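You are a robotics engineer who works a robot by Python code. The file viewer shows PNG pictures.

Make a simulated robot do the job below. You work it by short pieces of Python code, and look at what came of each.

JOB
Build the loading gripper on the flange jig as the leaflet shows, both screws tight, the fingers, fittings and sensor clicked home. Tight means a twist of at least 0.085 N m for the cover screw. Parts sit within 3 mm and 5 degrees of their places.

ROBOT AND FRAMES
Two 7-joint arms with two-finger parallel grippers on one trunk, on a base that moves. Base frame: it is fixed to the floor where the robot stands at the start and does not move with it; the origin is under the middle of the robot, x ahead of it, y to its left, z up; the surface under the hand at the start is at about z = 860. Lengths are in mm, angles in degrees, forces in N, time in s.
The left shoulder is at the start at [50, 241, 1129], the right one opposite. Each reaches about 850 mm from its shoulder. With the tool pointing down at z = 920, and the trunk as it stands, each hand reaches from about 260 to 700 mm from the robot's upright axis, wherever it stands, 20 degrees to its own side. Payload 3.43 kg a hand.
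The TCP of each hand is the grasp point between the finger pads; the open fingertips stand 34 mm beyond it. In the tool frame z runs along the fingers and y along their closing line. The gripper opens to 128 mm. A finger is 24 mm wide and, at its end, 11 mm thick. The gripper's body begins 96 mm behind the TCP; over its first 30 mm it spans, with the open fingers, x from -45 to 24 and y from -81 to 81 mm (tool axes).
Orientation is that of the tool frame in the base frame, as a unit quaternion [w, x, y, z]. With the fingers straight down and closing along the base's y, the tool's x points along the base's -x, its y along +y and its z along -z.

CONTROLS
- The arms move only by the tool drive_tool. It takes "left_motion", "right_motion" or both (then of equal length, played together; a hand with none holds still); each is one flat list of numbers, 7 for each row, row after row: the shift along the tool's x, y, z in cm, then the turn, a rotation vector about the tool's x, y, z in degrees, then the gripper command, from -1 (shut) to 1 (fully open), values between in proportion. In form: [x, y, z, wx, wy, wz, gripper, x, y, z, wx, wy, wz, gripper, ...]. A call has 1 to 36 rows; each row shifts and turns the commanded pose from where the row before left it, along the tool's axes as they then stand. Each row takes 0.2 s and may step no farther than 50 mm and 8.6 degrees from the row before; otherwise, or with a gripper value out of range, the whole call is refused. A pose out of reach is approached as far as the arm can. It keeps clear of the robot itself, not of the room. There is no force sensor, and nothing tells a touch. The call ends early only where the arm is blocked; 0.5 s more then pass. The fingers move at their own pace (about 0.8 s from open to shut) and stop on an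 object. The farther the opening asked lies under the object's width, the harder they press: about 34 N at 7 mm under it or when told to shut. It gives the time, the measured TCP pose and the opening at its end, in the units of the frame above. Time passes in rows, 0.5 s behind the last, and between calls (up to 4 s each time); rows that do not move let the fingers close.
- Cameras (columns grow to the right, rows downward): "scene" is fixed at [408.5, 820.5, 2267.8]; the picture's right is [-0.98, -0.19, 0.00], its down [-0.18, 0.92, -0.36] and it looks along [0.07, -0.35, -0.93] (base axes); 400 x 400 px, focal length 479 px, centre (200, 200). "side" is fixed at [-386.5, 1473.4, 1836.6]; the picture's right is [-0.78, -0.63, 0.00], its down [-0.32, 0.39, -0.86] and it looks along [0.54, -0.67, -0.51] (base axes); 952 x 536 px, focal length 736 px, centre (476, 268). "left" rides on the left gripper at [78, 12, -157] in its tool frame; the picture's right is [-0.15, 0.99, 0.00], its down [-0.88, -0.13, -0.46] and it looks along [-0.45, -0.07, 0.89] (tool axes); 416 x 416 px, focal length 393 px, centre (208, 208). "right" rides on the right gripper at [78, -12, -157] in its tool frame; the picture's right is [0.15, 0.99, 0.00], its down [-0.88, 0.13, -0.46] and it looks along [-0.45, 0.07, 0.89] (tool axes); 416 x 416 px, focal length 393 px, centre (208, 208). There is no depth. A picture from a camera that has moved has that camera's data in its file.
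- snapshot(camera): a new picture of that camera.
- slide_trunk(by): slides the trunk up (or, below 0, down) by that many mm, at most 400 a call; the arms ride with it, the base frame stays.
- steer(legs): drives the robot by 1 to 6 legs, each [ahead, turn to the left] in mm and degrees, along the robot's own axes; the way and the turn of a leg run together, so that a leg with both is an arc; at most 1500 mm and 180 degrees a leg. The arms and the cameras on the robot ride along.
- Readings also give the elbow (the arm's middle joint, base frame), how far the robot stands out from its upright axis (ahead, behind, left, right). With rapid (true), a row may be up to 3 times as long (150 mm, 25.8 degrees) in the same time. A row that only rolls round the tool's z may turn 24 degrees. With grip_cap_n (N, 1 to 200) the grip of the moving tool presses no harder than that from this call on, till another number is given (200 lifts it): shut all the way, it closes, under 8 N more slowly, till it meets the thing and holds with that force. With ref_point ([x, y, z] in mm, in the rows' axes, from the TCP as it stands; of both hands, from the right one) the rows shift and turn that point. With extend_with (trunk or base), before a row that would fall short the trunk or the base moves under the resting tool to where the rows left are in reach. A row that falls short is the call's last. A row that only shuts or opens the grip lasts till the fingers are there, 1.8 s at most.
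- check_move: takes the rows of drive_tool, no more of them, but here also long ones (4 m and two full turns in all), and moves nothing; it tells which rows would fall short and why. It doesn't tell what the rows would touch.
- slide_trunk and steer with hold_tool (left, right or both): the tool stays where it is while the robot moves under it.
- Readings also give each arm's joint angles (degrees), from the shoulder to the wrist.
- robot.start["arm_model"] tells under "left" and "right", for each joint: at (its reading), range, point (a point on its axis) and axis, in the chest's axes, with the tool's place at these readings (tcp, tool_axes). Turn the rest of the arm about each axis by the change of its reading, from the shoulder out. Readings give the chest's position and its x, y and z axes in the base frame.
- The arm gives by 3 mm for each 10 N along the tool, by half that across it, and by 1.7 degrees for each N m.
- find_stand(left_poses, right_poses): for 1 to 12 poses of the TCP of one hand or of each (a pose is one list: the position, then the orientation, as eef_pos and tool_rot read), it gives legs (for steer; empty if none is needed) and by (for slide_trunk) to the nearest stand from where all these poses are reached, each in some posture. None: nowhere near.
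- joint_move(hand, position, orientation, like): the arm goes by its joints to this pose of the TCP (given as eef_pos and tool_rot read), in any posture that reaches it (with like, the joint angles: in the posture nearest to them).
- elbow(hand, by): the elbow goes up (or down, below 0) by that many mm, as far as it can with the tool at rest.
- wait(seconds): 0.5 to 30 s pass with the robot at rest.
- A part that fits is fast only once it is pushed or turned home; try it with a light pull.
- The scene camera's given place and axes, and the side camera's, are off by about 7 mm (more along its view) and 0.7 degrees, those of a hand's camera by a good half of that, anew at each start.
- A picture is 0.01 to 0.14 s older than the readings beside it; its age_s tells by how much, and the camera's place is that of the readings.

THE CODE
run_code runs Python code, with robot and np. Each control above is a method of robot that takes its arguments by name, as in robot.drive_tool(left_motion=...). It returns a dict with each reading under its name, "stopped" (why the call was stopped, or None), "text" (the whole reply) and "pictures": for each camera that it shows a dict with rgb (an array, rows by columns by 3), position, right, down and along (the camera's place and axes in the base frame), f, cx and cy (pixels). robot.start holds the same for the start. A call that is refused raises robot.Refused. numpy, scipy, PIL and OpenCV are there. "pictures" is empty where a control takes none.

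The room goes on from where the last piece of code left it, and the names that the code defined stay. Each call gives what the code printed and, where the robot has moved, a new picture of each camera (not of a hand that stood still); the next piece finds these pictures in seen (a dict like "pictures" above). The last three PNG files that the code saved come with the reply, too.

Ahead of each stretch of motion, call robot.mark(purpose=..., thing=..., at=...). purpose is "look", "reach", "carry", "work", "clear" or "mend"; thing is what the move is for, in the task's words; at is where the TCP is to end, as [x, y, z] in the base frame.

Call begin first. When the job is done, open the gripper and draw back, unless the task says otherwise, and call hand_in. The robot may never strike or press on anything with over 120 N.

Request:
begin()

```text
The code runs in /workdir/runs/start0.
time_s: 0.0
left_eef_pos: [383.4, 218.9, 1112.7]
left_tool_rot: [0.0, -0.001, 1.0, 0.0]
left_grip_width: 127.9
left_joint angles: [112.9, 47.8, -76.5, 106.0, 115.1, -113.8, 65.5]
left_elbow: [251.5, 457.5, 1219.4]
right_eef_pos: [487.0, -145.0, 1151.7]
right_tool_rot: [0.0, 0.0, 1.0, 0.0]
right_grip_width: 128.0
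right_joint angles: [118.3, 24.7, -85.9, 72.1, -69.1, 112.2, -127.4]
right_elbow: [305.9, -354.1, 1268.2]
trunk travel left (down, up): [-300.0, 101.0]
robot x, y, heading: [-1.7, 2.2, 0.1]
stands out: [534.0, 280.0, 525.0, 417.0]
chest position: [-0.8, -1.2, 1128.6]
chest axes: [[1.0, 0.0, 0.0], [0.0, 1.0, 0.0], [0.0, 0.0, 1.0]]
at 0 s; pictures: scene, right, left, side
```

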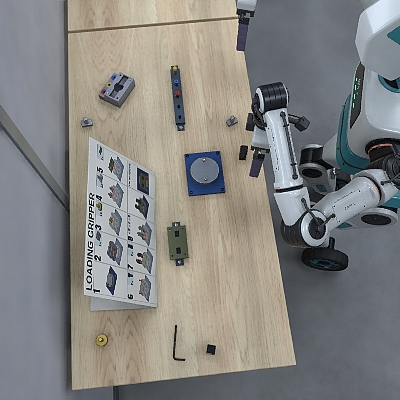

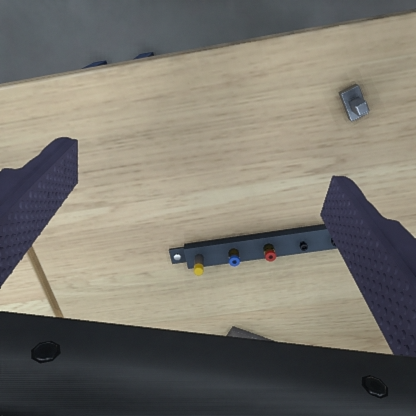

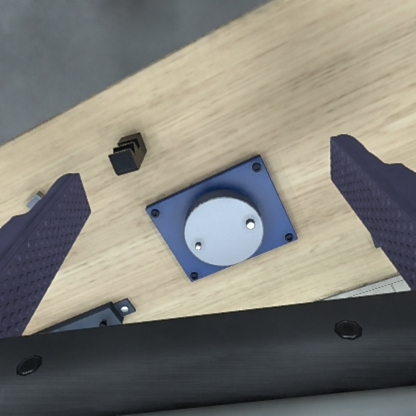

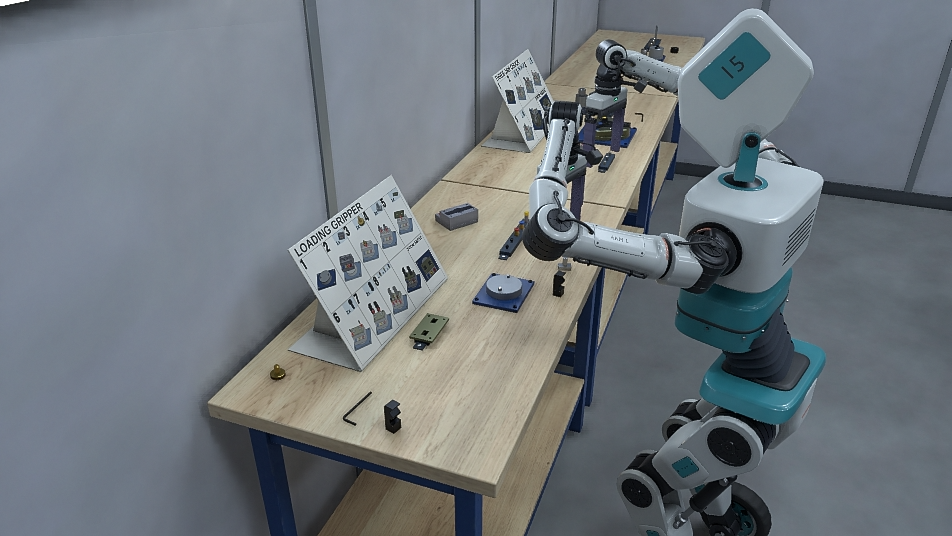

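```python
from PIL import Image
import cv2, os, json
print(robot.start.keys())
print(robot.start['text'])
print(robot.start['arm_model'])
P=robot.start['pictures']
for k,v in P.items():
    print(k,{a:b for a,b in v.items() if a!='rgb'}, v['rgb'].shape)
def crop(rgb,box,s,name):
    x0,y0,x1,y1=box
    im=Image.fromarray(rgb).crop(box).resize((int((x1-x0)*s),int((y1-y0)*s)),Image.BICUBIC)
    im.save(name); return im
crop(P['side']['rgb'],(280,165,460,385),5,'a.png')
crop(P['scene']['rgb'],(70,130,170,320),6,'b.png').rotate(-90,expand=True).save('b.png')
crop(P['scene']['rgb'],(60,20,310,400),3,'c.png')
```

```text
dict_keys(['stopped', 'text', 'time_s', 'left_eef_pos', 'left_tool_rot', 'left_grip_width', 'left_joint angles', 'left_elbow', 'right_eef_pos', 'right_tool_rot', 'right_grip_width', 'right_joint angles', 'right_elbow', 'trunk travel left (down, up)', 'robot x, y, heading', 'stands out', 'chest position', 'chest axes', 'pictures', 'arm_model'])
time_s: 0.0
left_eef_pos: [383.4, 218.9, 1112.7]
left_tool_rot: [0.0, -0.001, 1.0, 0.0]
left_grip_width: 127.9
left_joint angles: [112.9, 47.8, -76.5, 106.0, 115.1, -113.8, 65.5]
left_elbow: [251.5, 457.5, 1219.4]
right_eef_pos: [487.0, -145.0, 1151.7]
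right_tool_rot: [0.0, 0.0, 1.0, 0.0]
right_grip_width: 128.0
right_joint angles: [118.3, 24.7, -85.9, 72.1, -69.1, 112.2, -127.4]
right_elbow: [305.9, -354.1, 1268.2]
trunk travel left (down, up): [-300.0, 101.0]
robot x, y, heading: [-1.7, 2.2, 0.1]
stands out: [534.0, 280.0, 525.0, 417.0]
chest position: [-0.8, -1.2, 1128.6]
chest axes: [[1.0, 0.0, 0.0], [0.0, 1.0, 0.0], [0.0, 0.0, 1.0]]
{'left': {'at': [112.92, 47.82, -76.52, 105.96, 115.09, -113.82, 65.49], 'range': [[-66.0, 170.0], [-23.0, 147.0], [-147.0, 147.0], [2.0, 144.0], [-164.0, 164.0], [-115.0, 115.0], [-172.0, 172.0]], 'point': [[50.0, 176.8, 0.0], [50.0, 241.2, 0.0], [107.5, 310.1, 24.3], [253.2, 457.8, 91.0], [304.8, 388.7, 137.6], [382.5, 219.0, 220.1], [382.5, 219.0, 165.1]], 'axis': [[0.0, -1.0, 0.0], [-0.3895, 0.0, 0.921], [-0.6184, -0.7411, -0.2615], [0.5379, -0.1566, -0.8283], [-0.3808, 0.8315, -0.4045], [-0.9092, -0.4164, 0.0002], [-0.0002, 0.0007, 1.0]], 'slides': [False, False, False, False, False, False, False], 'tcp': [382.5, 218.9, -15.9], 'tool_axes': [[-1.0, -0.0017, -0.0002], [-0.0017, 1.0, -0.0007], [0.0002, -0.0007, -1.0]]}, 'right': {'at': [118.29, 24.68, -85.94, 72.14, -69.1, 112.24, -127.4], 'range': [[-66.0, 170.0], [-23.0, 147.0], [-147.0, 147.0], [2.0, 144.0], [-164.0, 164.0], [-115.0, 115.0], [-172.0, 172.0]], 'point': [[50.0, -176.7, 0.0], [50.0, -241.1, 0.0], [124.4, -280.0, 40.0], [304.7, -352.5, 138.7], [371.9, -295.4, 181.7], [486.7, -145.6, 259.1], [486.7, -145.5, 204.1]], 'axis': [[0.0, -1.0, 0.0], [0.4739, 0.0, -0.8806], [0.8002, -0.4175, 0.4306], [-0.4987, -0.0644, 0.8644], [0.5626, 0.7346, 0.3793], [-0.7939, 0.608, -0.0001], [0.0006, 0.0007, -1.0]], 'slides': [False, False, False, False, False, False, False], 'tcp': [486.8, -145.4, 23.1], 'tool_axes': [[-1.0, 0.0007, -0.0006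], [0.0007, 1.0, 0.0007], [0.0006, 0.0007, -1.0]]}}
scene {'position': array([ 408.5,  820.5, 2267.8]), 'right': array([-0.9817, -0.1902,  0.    ]), 'down': array([-0.1776,  0.9169, -0.3573]), 'along': array([ 0.068 , -0.3508, -0.934 ]), 'f': 478.9, 'cx': 200.0, 'cy': 200.0, 'age_s': 0.098} (400, 400, 3)
right {'position': array([ 408.6, -157.8, 1307.5]), 'right': array([-0.1436,  0.9896, -0.    ]), 'down': array([0.881 , 0.1279, 0.4556]), 'along': array([ 0.4509,  0.0654, -0.8902]), 'f': 393.1, 'cx': 208.0, 'cy': 208.0, 'age_s': 0.099} (416, 416, 3)
left {'position': array([ 304.5,  230.9, 1268.3]), 'right': array([ 0.1458,  0.9893, -0.001 ]), 'down': array([ 0.8808, -0.1294,  0.4555]), 'along': array([ 0.4506, -0.0673, -0.8902]), 'f': 393.1, 'cx': 208.0, 'cy': 208.0, 'age_s': 0.096} (416, 416, 3)
side {'position': array([-386.5, 1473.4, 1836.6]), 'right': array([-0.7789, -0.6271,  0.    ]), 'down': array([-0.3175,  0.3944, -0.8624]), 'along': array([ 0.5408, -0.6717, -0.5063]), 'f': 736.3, 'cx': 476.0, 'cy': 268.0, 'age_s': 0.107} (536, 952, 3)
at 0 s; pictures: a.png, b.png, c.png
```

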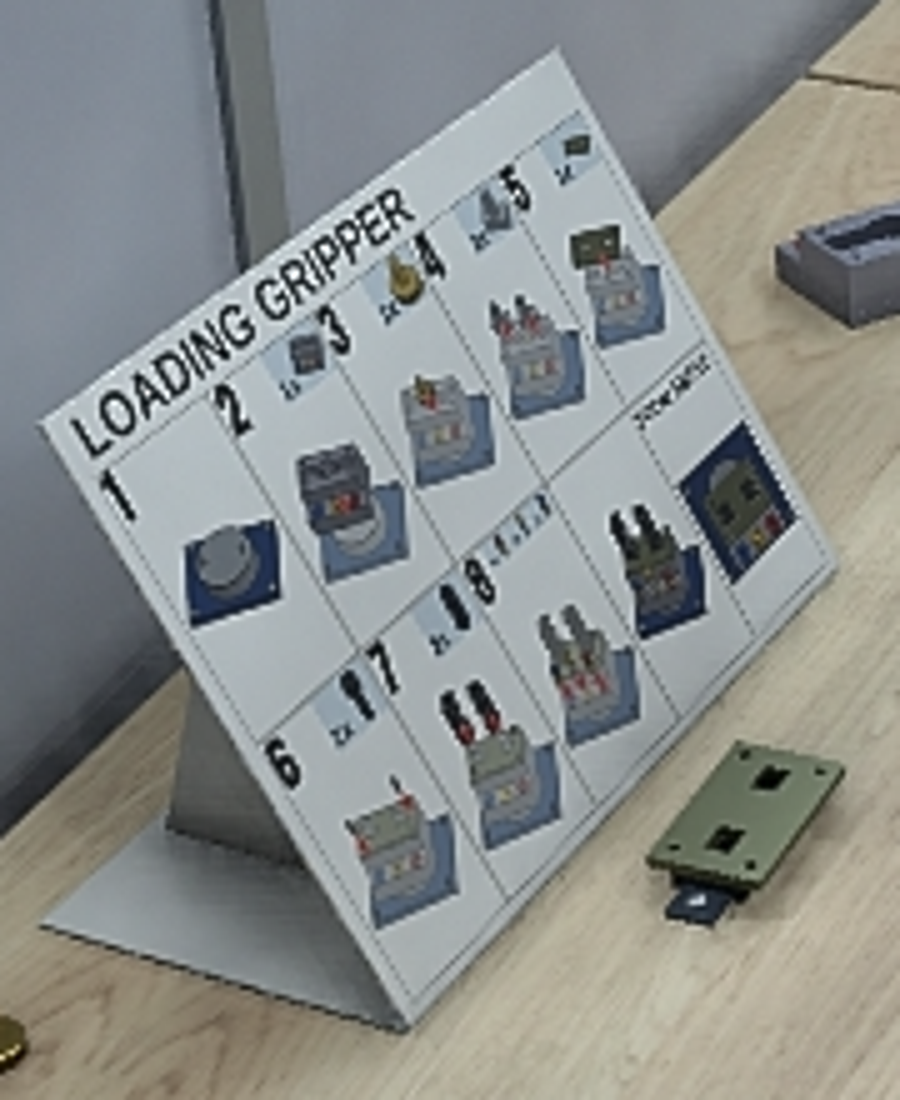

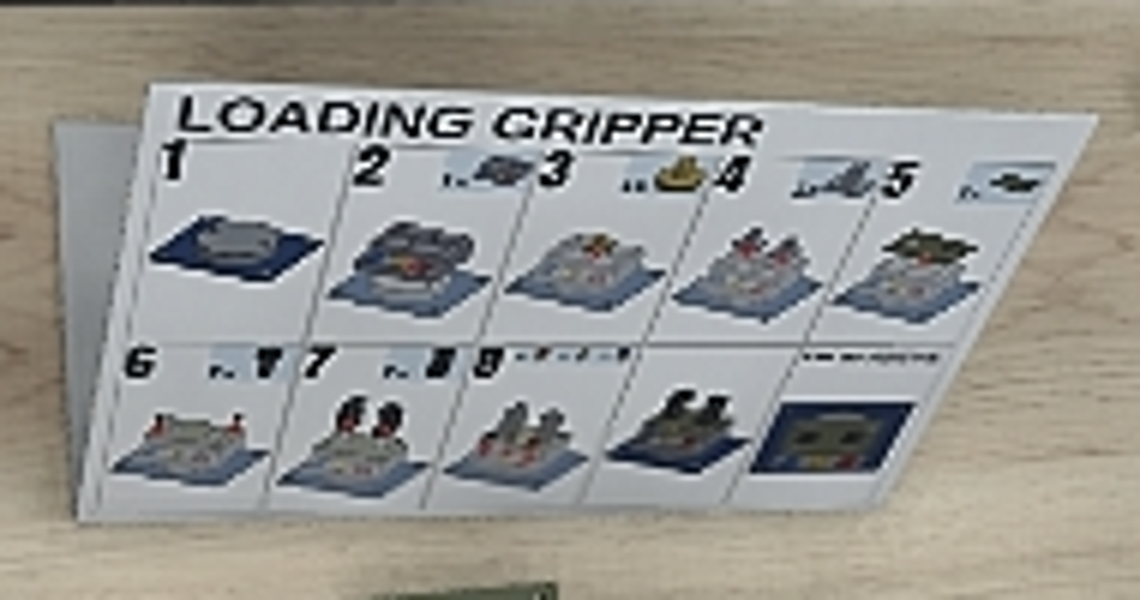

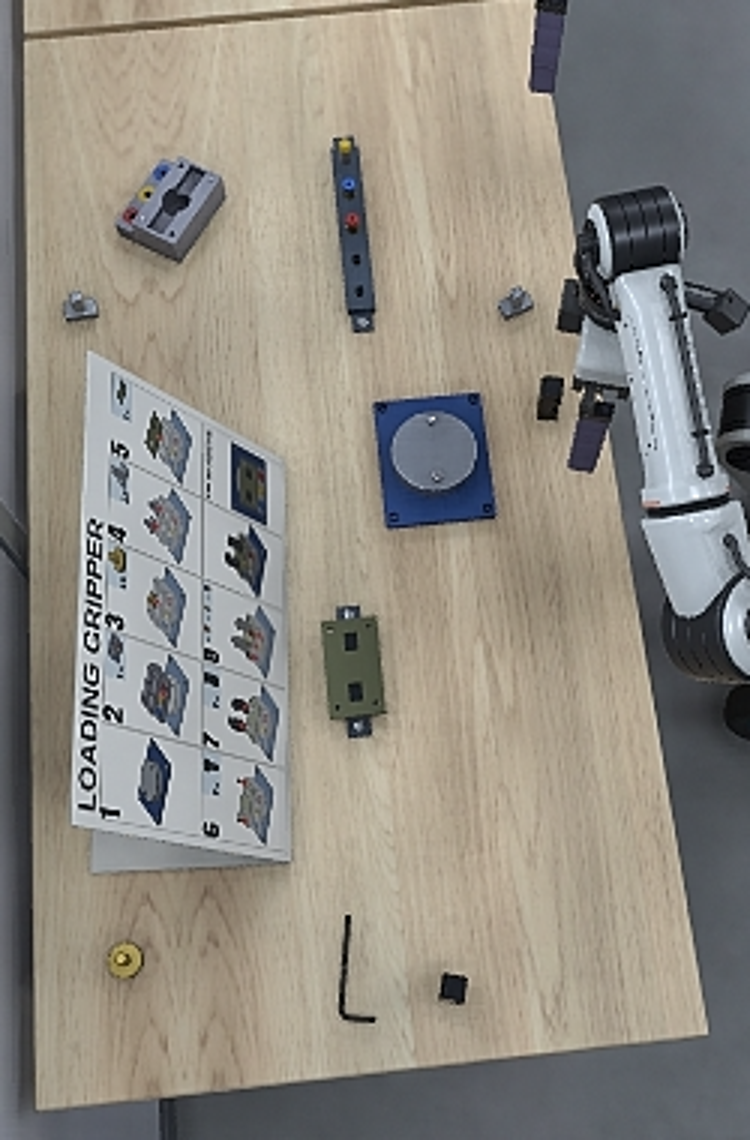

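```python
from scipy.spatial.transform import Rotation as R
np.set_printoptions(precision=2,suppress=True,linewidth=160)
def ray(c,u,v):
    d=np.array(c['along'])+np.array(c['right'])*(u-c['cx'])/c['f']+np.array(c['down'])*(v-c['cy'])/c['f']
    return np.array(c['position'],float),d/np.linalg.norm(d)
def onz(c,u,v,z=860):
    p,d=ray(c,u,v); return p+d*(z-p[2])/d[2]
def proj(c,X):
    X=np.asarray(X,float)-np.array(c['position']); z=X@np.array(c['along'])
    return np.stack([c['cx']+c['f']*(X@np.array(c['right']))/z,c['cy']+c['f']*(X@np.array(c['down']))/z],-1)
def tri(obs):
    A=np.zeros((3,3));b=np.zeros(3)
    for c,u,v in obs:
        p,d=ray(c,u,v);M=np.eye(3)-np.outer(d,d);A+=M;b+=M@p
    X=np.linalg.solve(A,b)
    return X,[np.round(proj(c,X)-[u,v],1).tolist() for c,u,v in obs]
S0=P
def sc(x,y): return (60+x/3,20+y/3)
for n,(x,y,z) in dict(jig=(434,450,885),jc1=(373,402,868),jc2=(482,392,868),jc3=(495,517,868),jc4=(386,527,868),body=(175,205,890),jaw1=(80,305,865),jaw2=(515,302,865),f1=(548,398,885),f2=(453,987,890),pin=(125,958,870),key0=(348,915,862),key1=(343,1017,862),key2=(375,1020,862),cover=(352,668,880),yel=(345,146,895),blue=(349,185,895),red=(352,220,895),s1=(356,259,885),s2=(359,291,885),t1=(37,1108,860),t2=(708,1033,860),t3=(25,35,860),t4=(548,100,860),l1=(290,860,860),l2=(285,455,860)).items():
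    print(n,onz(P['scene'],*sc(x,y),z))
for n,(a,b) in dict(ltl=((290,249),sc(72,825)),ltr=((391,175),sc(88,350)),lbl=((361,371),sc(290,860)),lbr=((447,279),sc(285,455)),jig=((504,284),sc(434,450)),t1=((208,403),sc(37,1108)),t2=((496,485),sc(708,1033))).items():
    print(n,tri([(P['side'],*a),(P['scene'],*b)]))
crop(P['side']['rgb'],(420,190,600,330),6,'a.png')
crop(P['side']['rgb'],(250,300,470,450),5,'b.png')
crop(P['left']['rgb'],(90,110,320,340),4,'c.png')
```

```text
jig [514.01 198.45 885.  ]
jc1 [590.81 147.35 868.  ]
jc2 [477.04 113.01 868.  ]
jc3 [438.05 254.4  868.  ]
jc4 [548.12 287.22 868.  ]
body [856.85 -41.41 890.  ]
jaw1 [936.21  90.28 865.  ]
jaw2 [460.63  -5.76 865.  ]
f1 [405.56 115.21 885.  ]
f2 [395.57 728.36 890.  ]
pin [701.95 759.93 870.  ]
key0 [505.45 680.99 862.  ]
key1 [490.83 772.17 862.  ]
key2 [461.1  769.11 862.  ]
cover [550.24 446.75 880.  ]
yel [ 684.29 -152.14  895.  ]
blue [ 668.87 -101.44  895.  ]
red [655.97 -56.8  895.  ]
s1 [642.88 -14.29 885.  ]
s2 [631.22  25.08 885.  ]
t1 [748.24 902.2  860.  ]
t2 [155.7  721.51 860.  ]
t3 [1105.65 -260.58  860.  ]
t4 [ 468.13 -286.78  860.  ]
l1 [571.38 640.82 860.  ]
l2 [671.83 223.41 860.  ]
ltl (array([ 724.07,  685.  , 1112.46]), [[3.7, -0.2], [-2.5, 2.0]])
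ltr (array([ 832.66,  273.67, 1110.7 ]), [[5.8, -1.1], [-4.3, 3.2]])
lbl (array([579.51, 648.27, 849.88]), [[5.2, -0.8], [-3.0, 2.5]])
lbr (array([685.93, 232.77, 846.45]), [[7.0, -1.7], [-4.5, 3.6]])
jig (array([523.94, 209.2 , 882.14]), [[5.7, -1.7], [-3.7, 2.9]])
t1 (array([758.23, 910.11, 838.48]), [[4.2, -0.2], [-2.4, 2.2]])
t2 (array([159.91, 726.72, 853.48]), [[4.2, -1.0], [-2.2, 1.7]])
at 0 s; pictures: a.png, b.png, c.png
```

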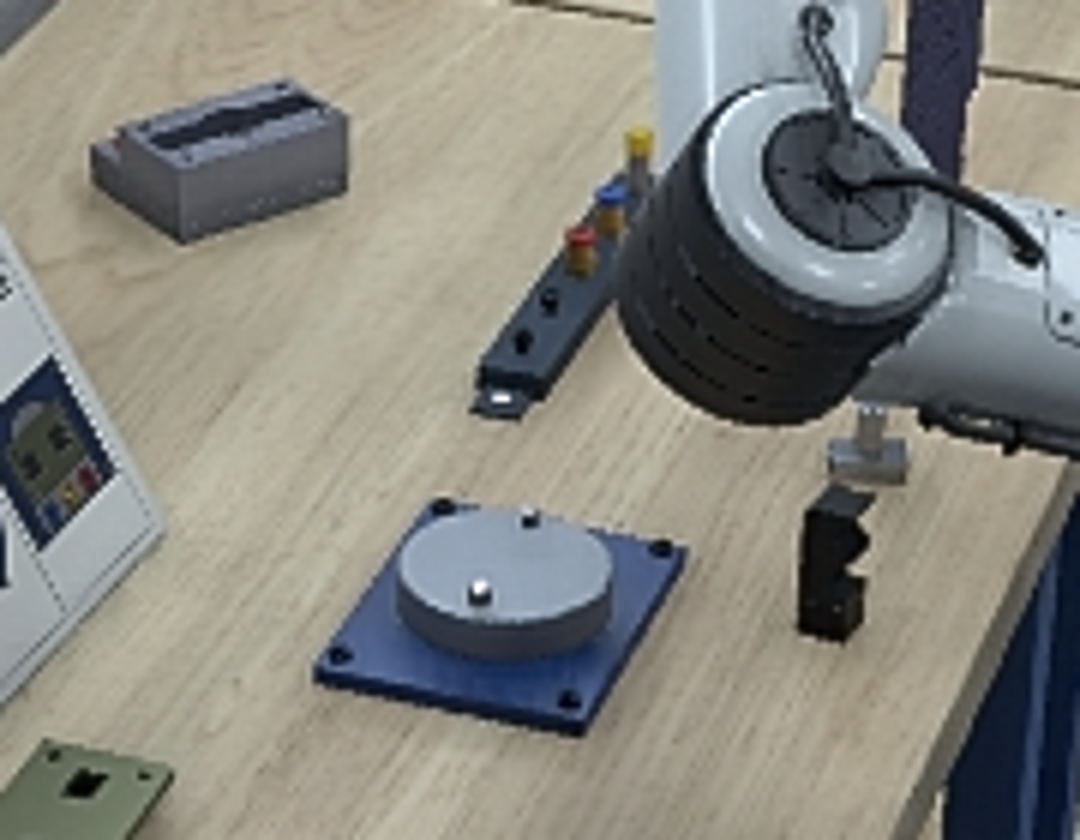

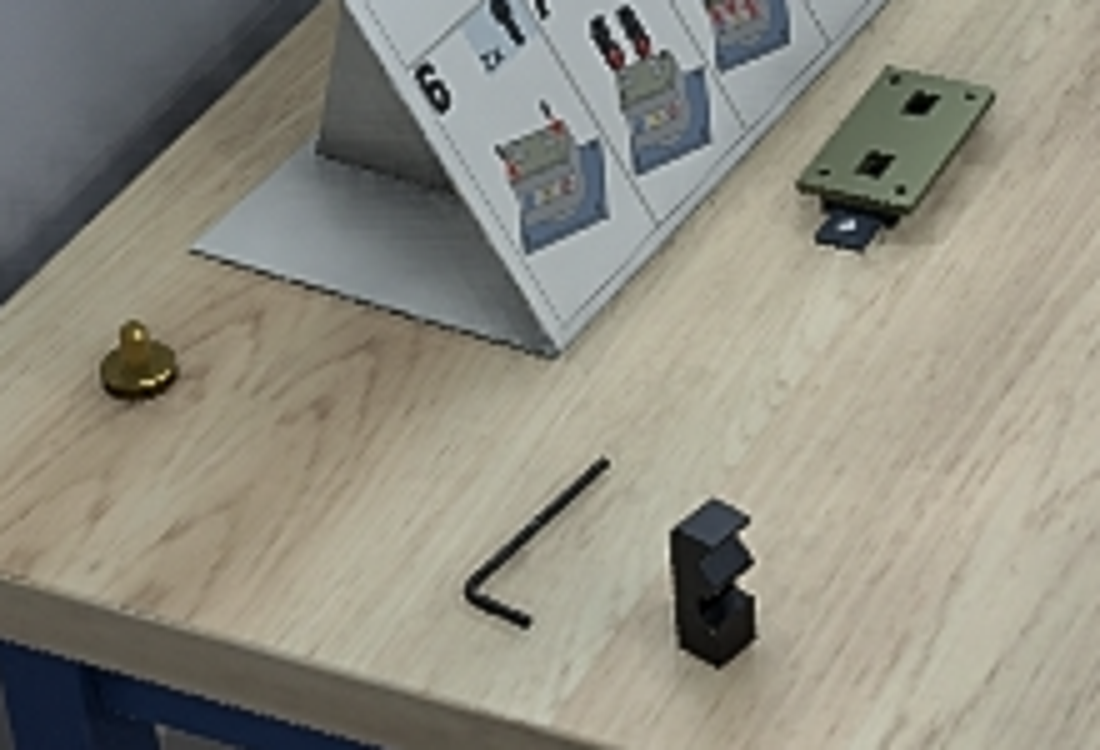

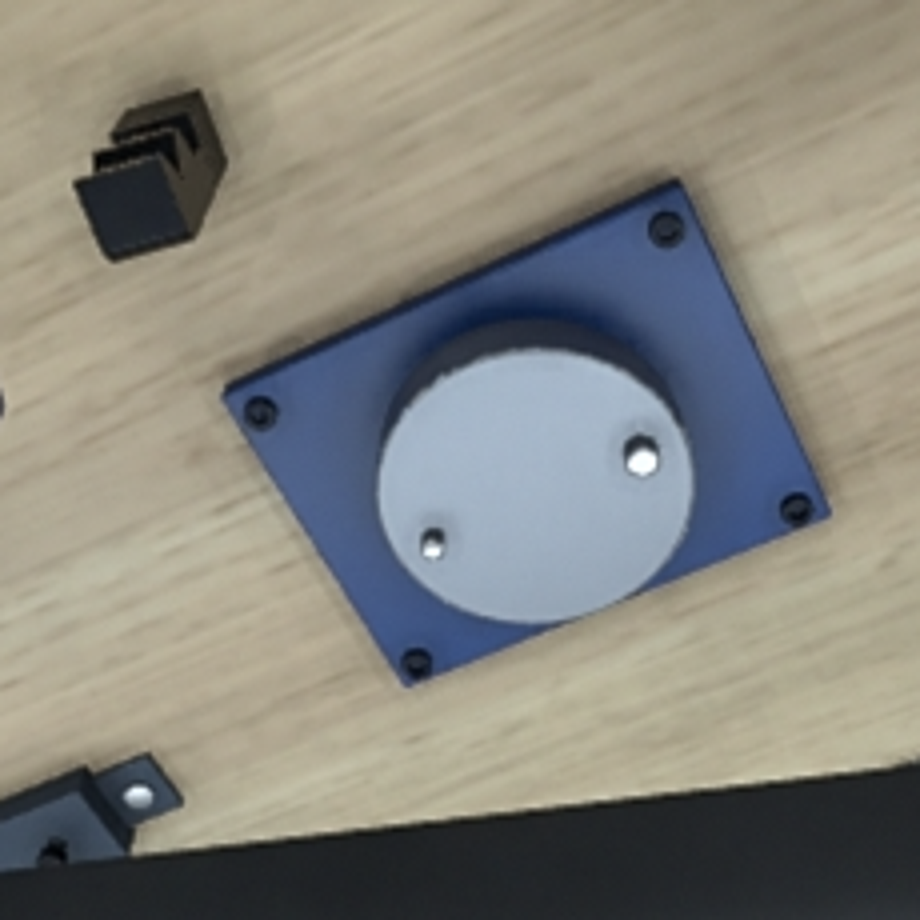

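```python
crop(P['side']['rgb'],(470,230,850,536),3,'a.png')
crop(P['scene']['rgb'],(240,0,400,300),4,'b.png')
def qof(Rm):
    q=R.from_matrix(Rm).as_quat(); return [q[3],q[0],q[1],q[2]]
def Rof(q): return R.from_quat([q[1],q[2],q[3],q[0]]).as_matrix()
R0=np.array([[-1,0,0],[0,1,0],[0,0,-1.]])
def Rz(a): return R.from_euler('z',a,degrees=True).as_matrix()
def Ry(a): return R.from_euler('y',a,degrees=True).as_matrix()
def Rx(a): return R.from_euler('x',a,degrees=True).as_matrix()
def ori(yaw,tilt=0,roll=0):  # tilt>0: fingers point ahead
    return Rz(yaw)@Ry(-tilt)@Rx(roll)@R0
for n,h,p,yaw,t in [('body','right',(857,-41,900),0,0),('body','right',(857,-41,900),0,30),('jaw','right',(936,90,900),17,0),('jaw','right',(936,90,900),17,40),('pin','left',(702,760,900),30,0),('pin','left',(702,760,900),30,40),('f2','left',(395,728,900),30,0)]:
    r=robot.find_stand(**{h+'_poses':[list(p)+qof(ori(yaw,t))]})
    print(n,t,r['text'])
# rectified leaflet
def rect(c,corn,W=1290,H=900):
    M=cv2.getPerspectiveTransform(np.float32(corn),np.float32([[0,0],[W,0],[W,H],[0,H]]))
    return cv2.warpPerspective(c,M,(W,H),flags=cv2.INTER_CUBIC)
ims=[robot.snapshot(camera='side')['pictures']['side']['rgb'].astype(float) for i in range(6)]
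side_avg=np.mean(ims,0).astype(np.uint8)
Image.fromarray(rect(side_avg,[(287.5,249),(391,174),(447,278.5),(361,371)])).save('c.png')
```

```text
body 0 legs: [[0.0, -26.6], [167.7, 0.0], [0.0, 86.6]]
by: 0.0
body 30 legs: [[0.0, -26.6], [167.7, 0.0], [0.0, 56.6]]
by: 0.0
jaw 0 legs: [[0.0, -26.6], [167.7, 0.0], [0.0, 116.6]]
by: 0.0
jaw 40 legs: [[0.0, 45.0], [106.1, 0.0], [0.0, 15.0]]
by: 0.0
pin 0 legs: [[0.0, -90.0], [-450.0, 0.0], [0.0, 30.0]]
by: 0.0
pin 40 legs: [[0.0, 71.6], [237.2, 0.0], [0.0, -71.6]]
by: 0.0
f2 0 legs: [[0.0, 45.0], [106.1, 0.0], [0.0, -45.0]]
by: 0.0
at 0 s; pictures: scene, side, a.png, b.png, c.png
```

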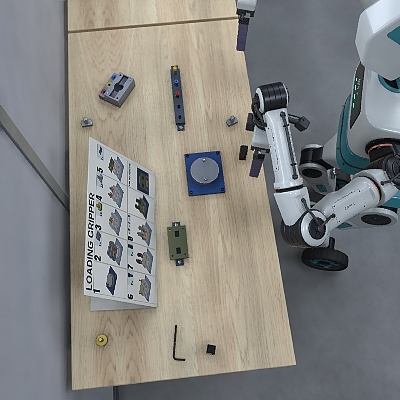

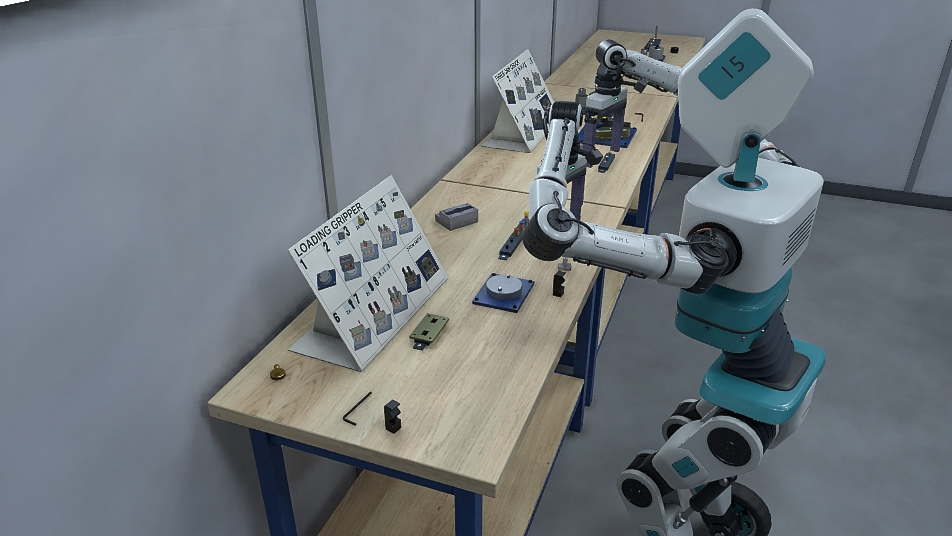

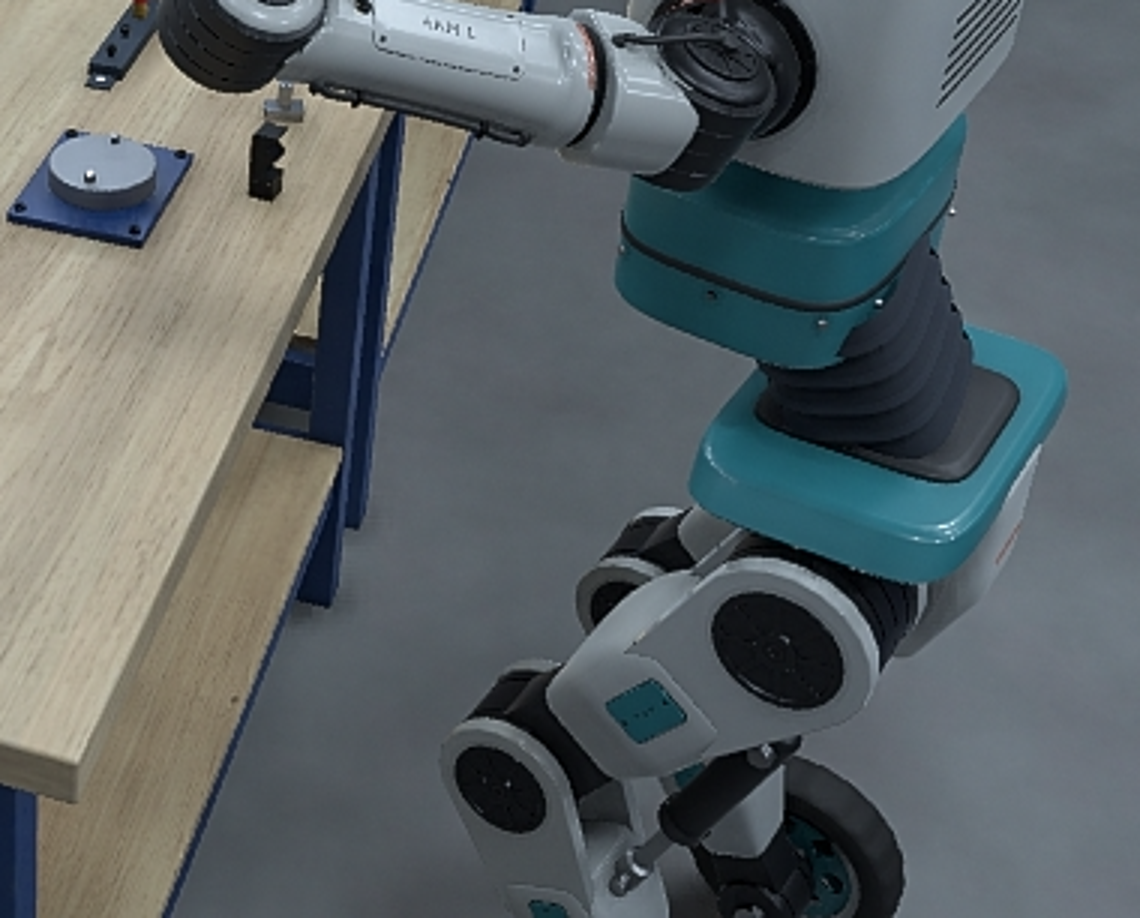

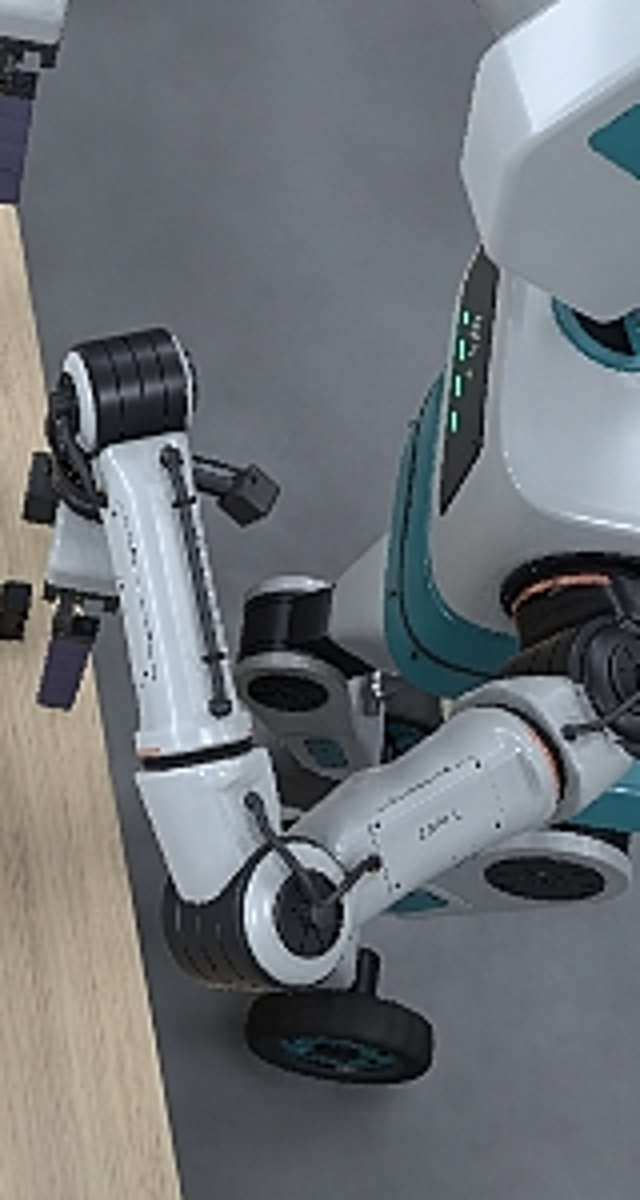

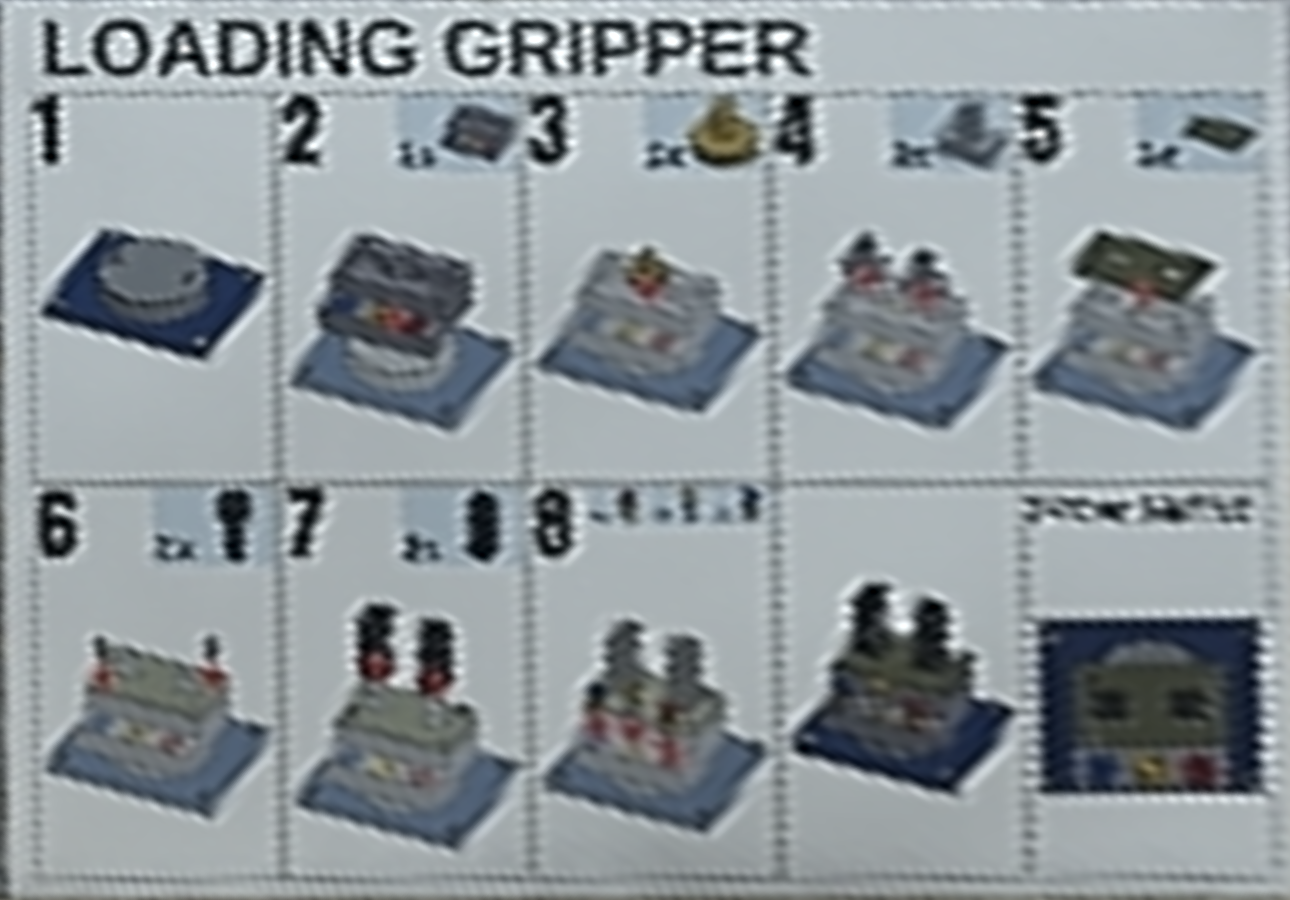

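```python
sd=P['side'];sn=P['scene']
def a3(x,y): return (470+x/3,230+y/3)
def b4(x,y): return (240+x/4,y/4)
print('hip',tri([(sd,*a3(780,647)),(sn,*b4(545,877))]))
def ony(c,u,v,y):
    p,d=ray(c,u,v); return p+d*(y-p[1])/d[1]
for y in (180,220,260): print('kneeL',ony(sd,*a3(500,790),y),ony(sd,*a3(442,770),y))
print('kneeR',tri([(sd,*a3(625,605)),(sn,*b4(285,690))]))
print('wheel',onz(sn,*b4(340,1055),100),onz(sn,*b4(245,1025),100))
print('belly',tri([(sd,*a3(620,250)),(sn,*b4(400,610))]))
print('leg foot',onz(sd,*a3(330,606),0),onz(sd,*a3(362,528),0))
TH=17.0
def T(p): # base -> table frame
    return Rz(-TH)@np.asarray(p,float)
print(T(onz(sd,*a3(330,606),0)))
for z in (200,250,300): print('shelf',z,T(onz(sd,*a3(340,450),z)),T(onz(sd,*a3(165,910),z)))
AM=robot.start['arm_model']
def fk(h,q):
    m=AM[h];Rm=np.eye(3);t=np.zeros(3);pts=[]
    for i in range(7):
        a=np.array(m['axis'][i]);a/=np.linalg.norm(a);p=np.array(m['point'][i])
        pts.append(Rm@p+t)
        Ri=R.from_rotvec(a*np.radians(q[i]-m['at'][i])).as_matrix()
        t=t+Rm@(p-Ri@p);Rm=Rm@Ri
    return Rm@np.array(m['tcp'])+t,Rm@np.array(m['tool_axes']).T,np.array(pts)
for h in AM:
    p,Rm,pts=fk(h,AM[h]['at']);print(h,np.linalg.norm(pts[3]-pts[1]),np.linalg.norm(pts[5]-pts[3]),np.linalg.norm(p-pts[5]))
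    q=list(AM[h]['at']);q[3]=2;p,Rm,pts=fk(h,q);print(np.linalg.norm(pts[5]-pts[1]))
```

```text
hip (array([-80.39, 192.15, 693.61]), [[5.2, -1.9], [-3.0, 1.9]])
kneeL [128.11 180.   388.28] [182.64 180.   375.58]
kneeL [112.19 220.   433.07] [165.04 220.   420.76]
kneeL [ 96.28 260.   477.86] [147.44 260.   465.94]
kneeR (array([119.91, -65.23, 432.85]), [[5.8, -2.0], [-3.3, 2.4]])
wheel [-59.44 205.67 100.  ] [ 52.19 191.2  100.  ]
belly (array([119.45,  83.67, 904.77]), [[8.7, -3.7], [-5.7, 4.0]])
leg foot [ 560.39 -294.94    0.  ] [ 603.36 -438.83    0.  ]
[ 449.67 -445.89    0.  ]
shelf 200 [ 463.8  -488.67  200.  ] [444.04 208.35 200.  ]
shelf 250 [ 451.49 -427.24  250.  ] [432.35 248.49 250.  ]
shelf 300 [ 439.19 -365.81  300.  ] [420.65 288.62 300.  ]
left 310.62324446184 300.6837873913391 236.00002118643974
610.5970907458889
right 310.67626236968925 300.7121048444841 236.00010593217965
610.6858110978135
at 0 s; pictures: none, as the robot has not moved
```

```python
from scipy.optimize import least_squares
def ik(h,p,Rm,q0=None,elb_up=True):
    m=AM[h];lo=np.array(m['range'])[:,0]+2;hi=np.array(m['range'])[:,1]-2
    q0=np.clip(np.array(m['at'] if q0 is None else q0,float),lo+.1,hi-.1)
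    def f(q):
        pp,RR,pts=fk(h,q)
        return np.r_[pp-p,200*R.from_matrix(RR@Rm.T).as_rotvec(),0.003*(q-q0)]
    s=least_squares(f,q0,bounds=(lo,hi))
    return s.x,np.linalg.norm(s.fun[:6])
for n,(x,y,z) in dict(red=(130,214,882),yel=(146,193,882),blue=(161,172,882),c1=(183,157,898),c2=(222,178,898),c3=(177,247,898),c4=(138,224,898)).items():
    print(n,T(onz(P['scene'],*sc(x,y),z)))
for n,p in dict(body=(857,-41,890),jaw1=(936,90,865),jaw2=(460,-6,865),f1=(405,115,885),f2=(395,728,890),pin=(702,760,870),key=(497,730,862),cover=(550,447,880),jig=(514,198,885),yel=(684,-152,895),s2=(631,25,885)).items(): print(n,T(p))
def tab2chest(p,st):
    return Rz(-st[2])@(np.array(p,float)-[st[0],st[1],1128.6])
for st in [(170,40,0),(170,80,0),(180,60,0),(180,100,0),(170,100,5)]:
    out=[]
    for h,p,yaw in [('right',(806,-290,905),None),('right',(921,-188,905),0),('left',(893,522,905),0),('left',(689,553,895),None),('left',(590,580,920),None)]:
        sh=np.array([50,241 if h=='left' else -241,0])
        for t in range(0,70,2):
            w=np.array(p)-ori(yaw or 0,t)@[0,0,236]
            if np.linalg.norm(tab2chest(w,st)-sh)<598: break
        out.append(t)
    print(st,out)
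```

```text
red [ 859.47 -289.04  882.  ]
yel [ 840.43 -315.2   882.  ]
blue [ 822.29 -341.8   882.  ]
c1 [ 794.37 -347.81  898.  ]
c2 [ 751.88 -314.87  898.  ]
c3 [ 806.51 -229.63  898.  ]
c4 [ 848.39 -263.99  898.  ]
body [ 807.57 -289.77  890.  ]
jaw1 [ 921.41 -187.59  865.  ]
jaw2 [ 438.15 -140.23  865.  ]
f1 [420.93  -8.44 885.  ]
f2 [590.59 580.7  890.  ]
pin [893.53 521.55 870.  ]
key [688.71 552.79 862.  ]
cover [656.66 266.66 880.  ]
jig [549.43  39.07 885.  ]
yel [ 609.67 -345.34  895.  ]
s2 [ 610.74 -160.58  885.  ]
(170, 40, 0) [0, 26, 34, 0, 0]
(170, 80, 0) [2, 28, 28, 0, 0]
(180, 60, 0) [0, 24, 28, 0, 0]
(180, 100, 0) [0, 24, 24, 0, 0]
(170, 100, 5) [0, 22, 32, 0, 0]
at 0 s; pictures: none, as the robot has not moved
```

```python
import pickle
LOG=[]   # hand pictures with tool poses
def keep(r,tag=''):
    global last
    if 'left_eef_pos' in r: last=r
    for k,c in r.get('pictures',{}).items():
        if k in('left','right'):
            c=dict(c);c['hand']=k;c['tag']=tag;c['tp']=np.array(last[k+'_eef_pos']);c['tR']=Rof(last[k+'_tool_rot']);c['w']=last[k+'_grip_width'];c['q']=last[k+'_joint angles'];LOG.append(c)
    return r
keep(robot.start,'start')
def B(p): return Rz(TH)@np.asarray(p,float)
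robot.mark(purpose='reach',thing='gripper body',at=[583,122,1152])
r=keep(robot.steer(legs=[[0,38.8],[188,0],[0,-21.8]]),'stand')
print(r['text'],list(r['pictures']))
```

```text
time_s: 7.7
left_eef_pos: [287.8, 514.8, 1112.3]
left_tool_rot: [0.0, -0.333, 0.943, 0.0]
left_grip_width: 127.9
left_joint angles: [112.9, 47.9, -76.5, 105.9, 115.0, -113.8, 65.4]
left_elbow: [36.9, 619.1, 1220.5]
right_eef_pos: [598.6, 296.7, 1151.4]
right_tool_rot: [0.0, -0.333, 0.943, 0.001]
right_grip_width: 128.0
right_joint angles: [118.2, 24.7, -85.9, 72.2, -69.1, 112.3, -127.4]
right_elbow: [584.1, 21.6, 1267.4]
trunk travel left (down, up): [-300.0, 101.0]
robot x, y, heading: [130.9, 100.9, 38.9]
stands out: [534.0, 280.0, 525.0, 418.0]
chest position: [127.6, 103.8, 1129.4]
chest axes: [[0.778, 0.6283, 0.0], [-0.6283, 0.778, 0.0], [0.0, 0.0, 1.0]]
stopped in leg 2: the robot was blocked (the scanner: something stands in the base's way); the commanded pose is now the measured one []
at 8 s; pictures: scene, right, left, side
```

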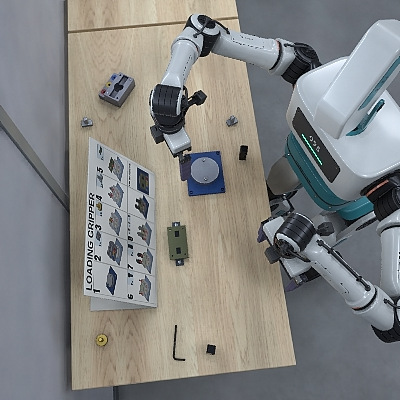

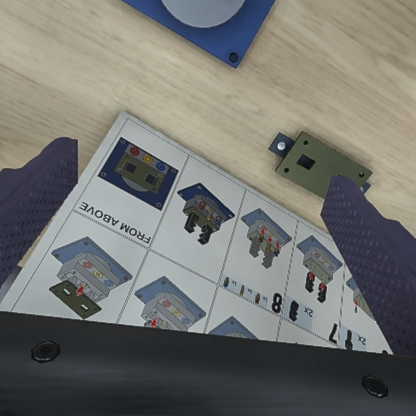

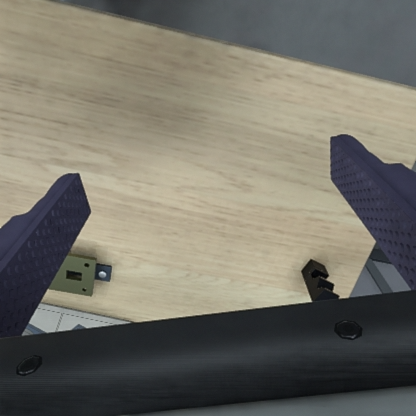

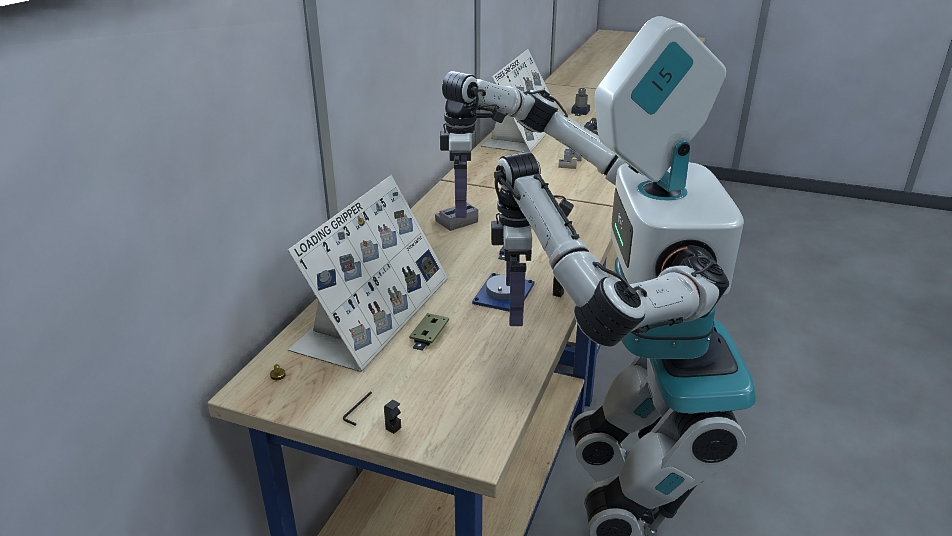

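```python
def snap(cam,n=1,tag=''):
    rs=[robot.snapshot(camera=cam) for i in range(n)]
    r=rs[-1]
    c=r['pictures'][cam]
    if n>1: c['rgb']=np.mean([x['pictures'][cam]['rgb'].astype(float) for x in rs],0).round().astype(np.uint8)
    keep(r,tag)
    return LOG[-1] if cam in('left','right') else c
r=robot.snapshot(camera='right');print(r['text'],r.keys())
cr=snap('right',4,'stand1');cl=snap('left',4,'stand1')
crop(cr['rgb'],(20,100,260,340),5,'a.png').rotate(180).save('a.png')
crop(cr['rgb'],(200,100,400,360),5,'b.png').rotate(180).save('b.png')
for c in LOG: print(c['hand'],c['tR'].T@(c['position']-c['tp']),c['tR'].T@c['right'],c['tR'].T@c['along'])
```

```text
taken dict_keys(['stopped', 'text', 'taken', 'pictures'])
right [  78.4  -12.8 -155.8] [0.14 0.99 0.  ] [-0.45  0.07  0.89]
left [  78.88   12.16 -155.6 ] [-0.15  0.99  0.  ] [-0.45 -0.07  0.89]
right [  78.72  -10.76 -156.37] [0.15 0.99 0.  ] [-0.45  0.07  0.89]
left [  77.62   10.34 -156.4 ] [-0.14  0.99 -0.  ] [-0.45 -0.07  0.89]
at 8 s; pictures: a.png, b.png
```

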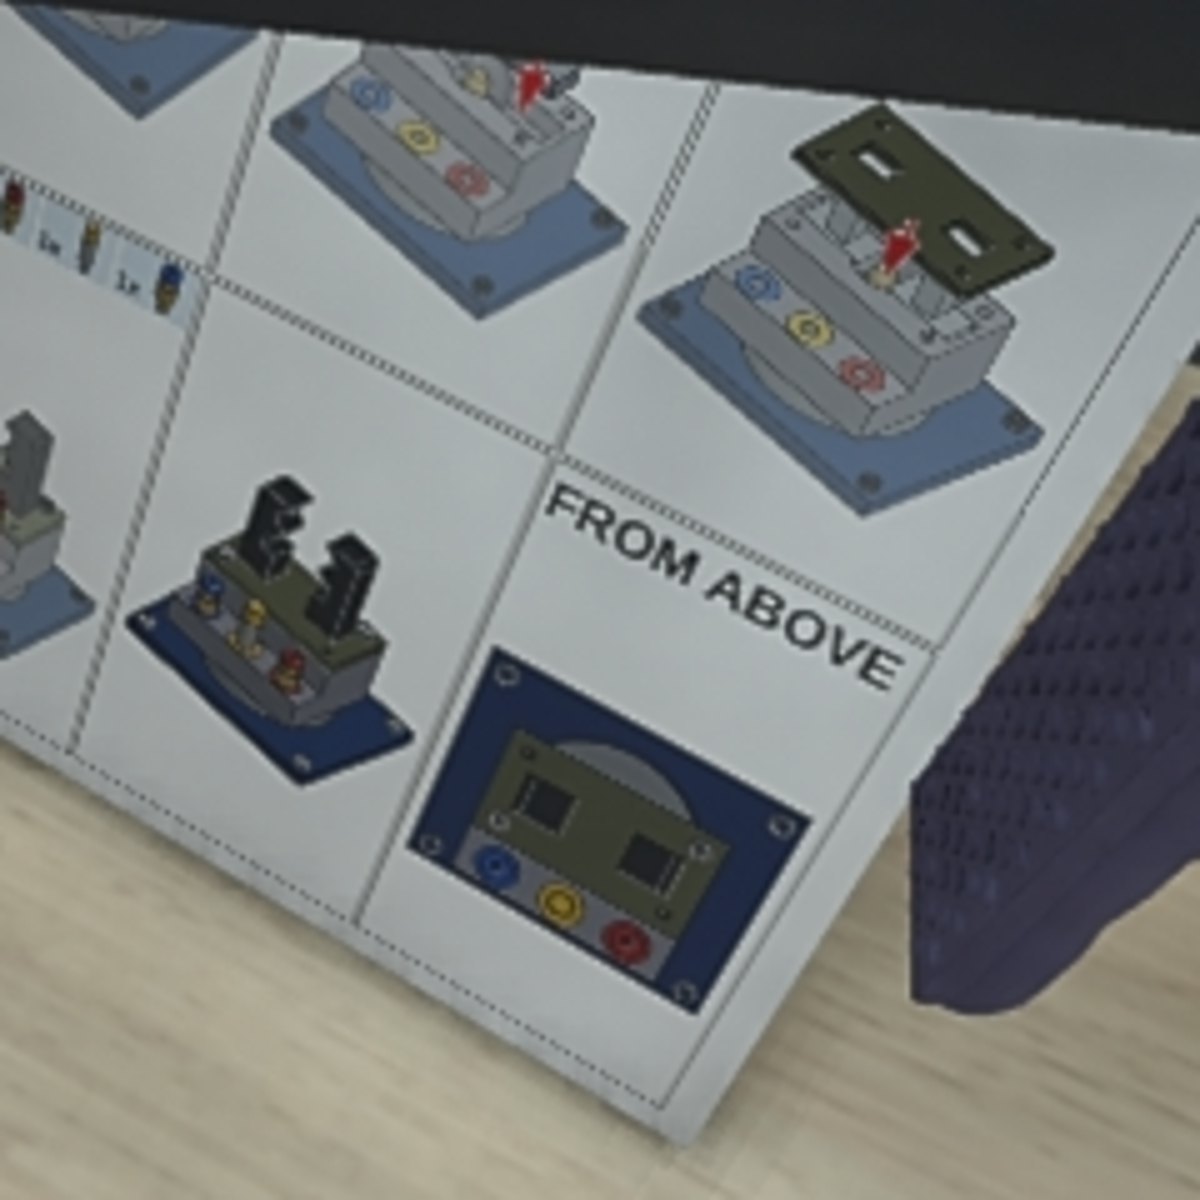

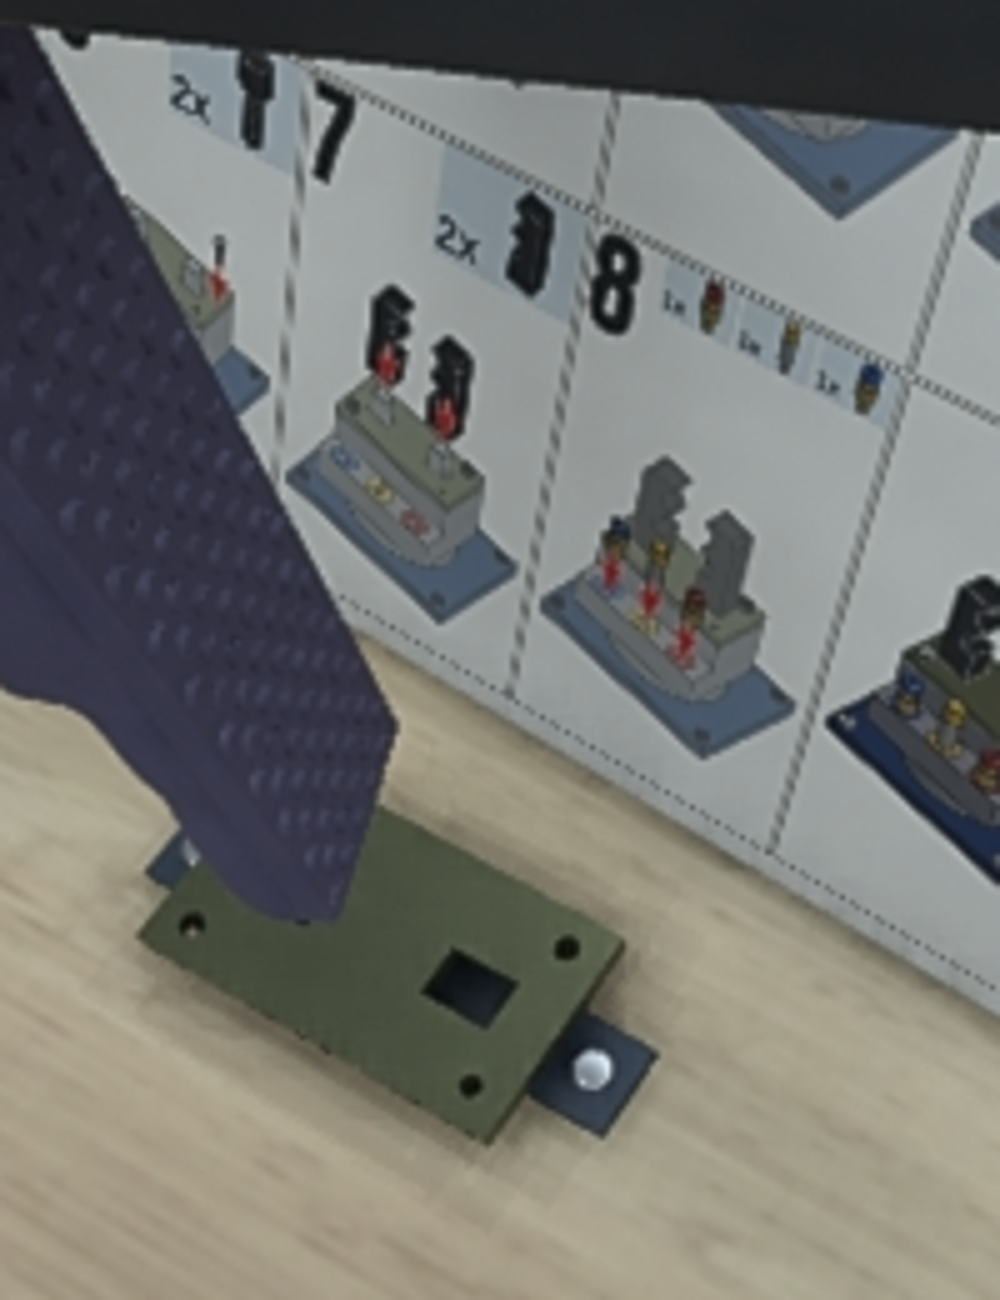

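```python
def fr(x,y): return (260-x/5-0.5,340-y/5-0.5)
corn=[fr(494,646),fr(812,820),fr(697,1016),fr(406,851)]
M=cv2.getPerspectiveTransform(np.float32(corn),np.float32([[100,100],[1100,100],[1100,900],[100,900]]))
Image.fromarray(cv2.warpPerspective(cr['rgb'],M,(1200,1000),flags=cv2.INTER_CUBIC)).save('a.png')
robot.mark(purpose='reach',thing='gripper body',at=[635,108,1152])
r=keep(robot.steer(legs=[[0,-21.9]]),'stand')
print(r['text'])
cr=snap('right',3,'stand2');cl=snap('left',3,'stand2')
for c in LOG: print(c['hand'],c['tR'].T@(c['position']-c['tp']))
```

```text
time_s: 9.3
left_eef_pos: [430.9, 426.7, 1113.6]
left_tool_rot: [0.0, -0.15, 0.989, 0.0]
left_grip_width: 127.9
left_joint angles: [112.8, 47.9, -76.5, 105.9, 115.0, -113.9, 65.4]
left_elbow: [234.3, 618.0, 1221.2]
right_eef_pos: [636.6, 107.6, 1152.2]
right_tool_rot: [0.0, -0.149, 0.989, 0.0]
right_grip_width: 128.0
right_joint angles: [118.2, 24.7, -85.8, 72.2, -69.1, 112.2, -127.4]
right_elbow: [520.8, -145.0, 1268.7]
trunk travel left (down, up): [-300.0, 101.0]
robot x, y, heading: [126.6, 103.9, 17.1]
stands out: [534.0, 280.0, 525.0, 417.0]
chest position: [127.4, 104.2, 1129.4]
chest axes: [[0.9559, 0.2936, 0.0], [-0.2936, 0.9559, -0.0005], [-0.0002, 0.0005, 1.0]]
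right [  78.4  -12.8 -155.8]
left [  78.88   12.16 -155.6 ]
right [  78.72  -10.76 -156.37]
left [  77.62   10.34 -156.4 ]
right [  77.88  -10.94 -155.2 ]
left [  78.45   12.42 -155.6 ]
at 9 s; pictures: scene, right, left, side, a.png
```

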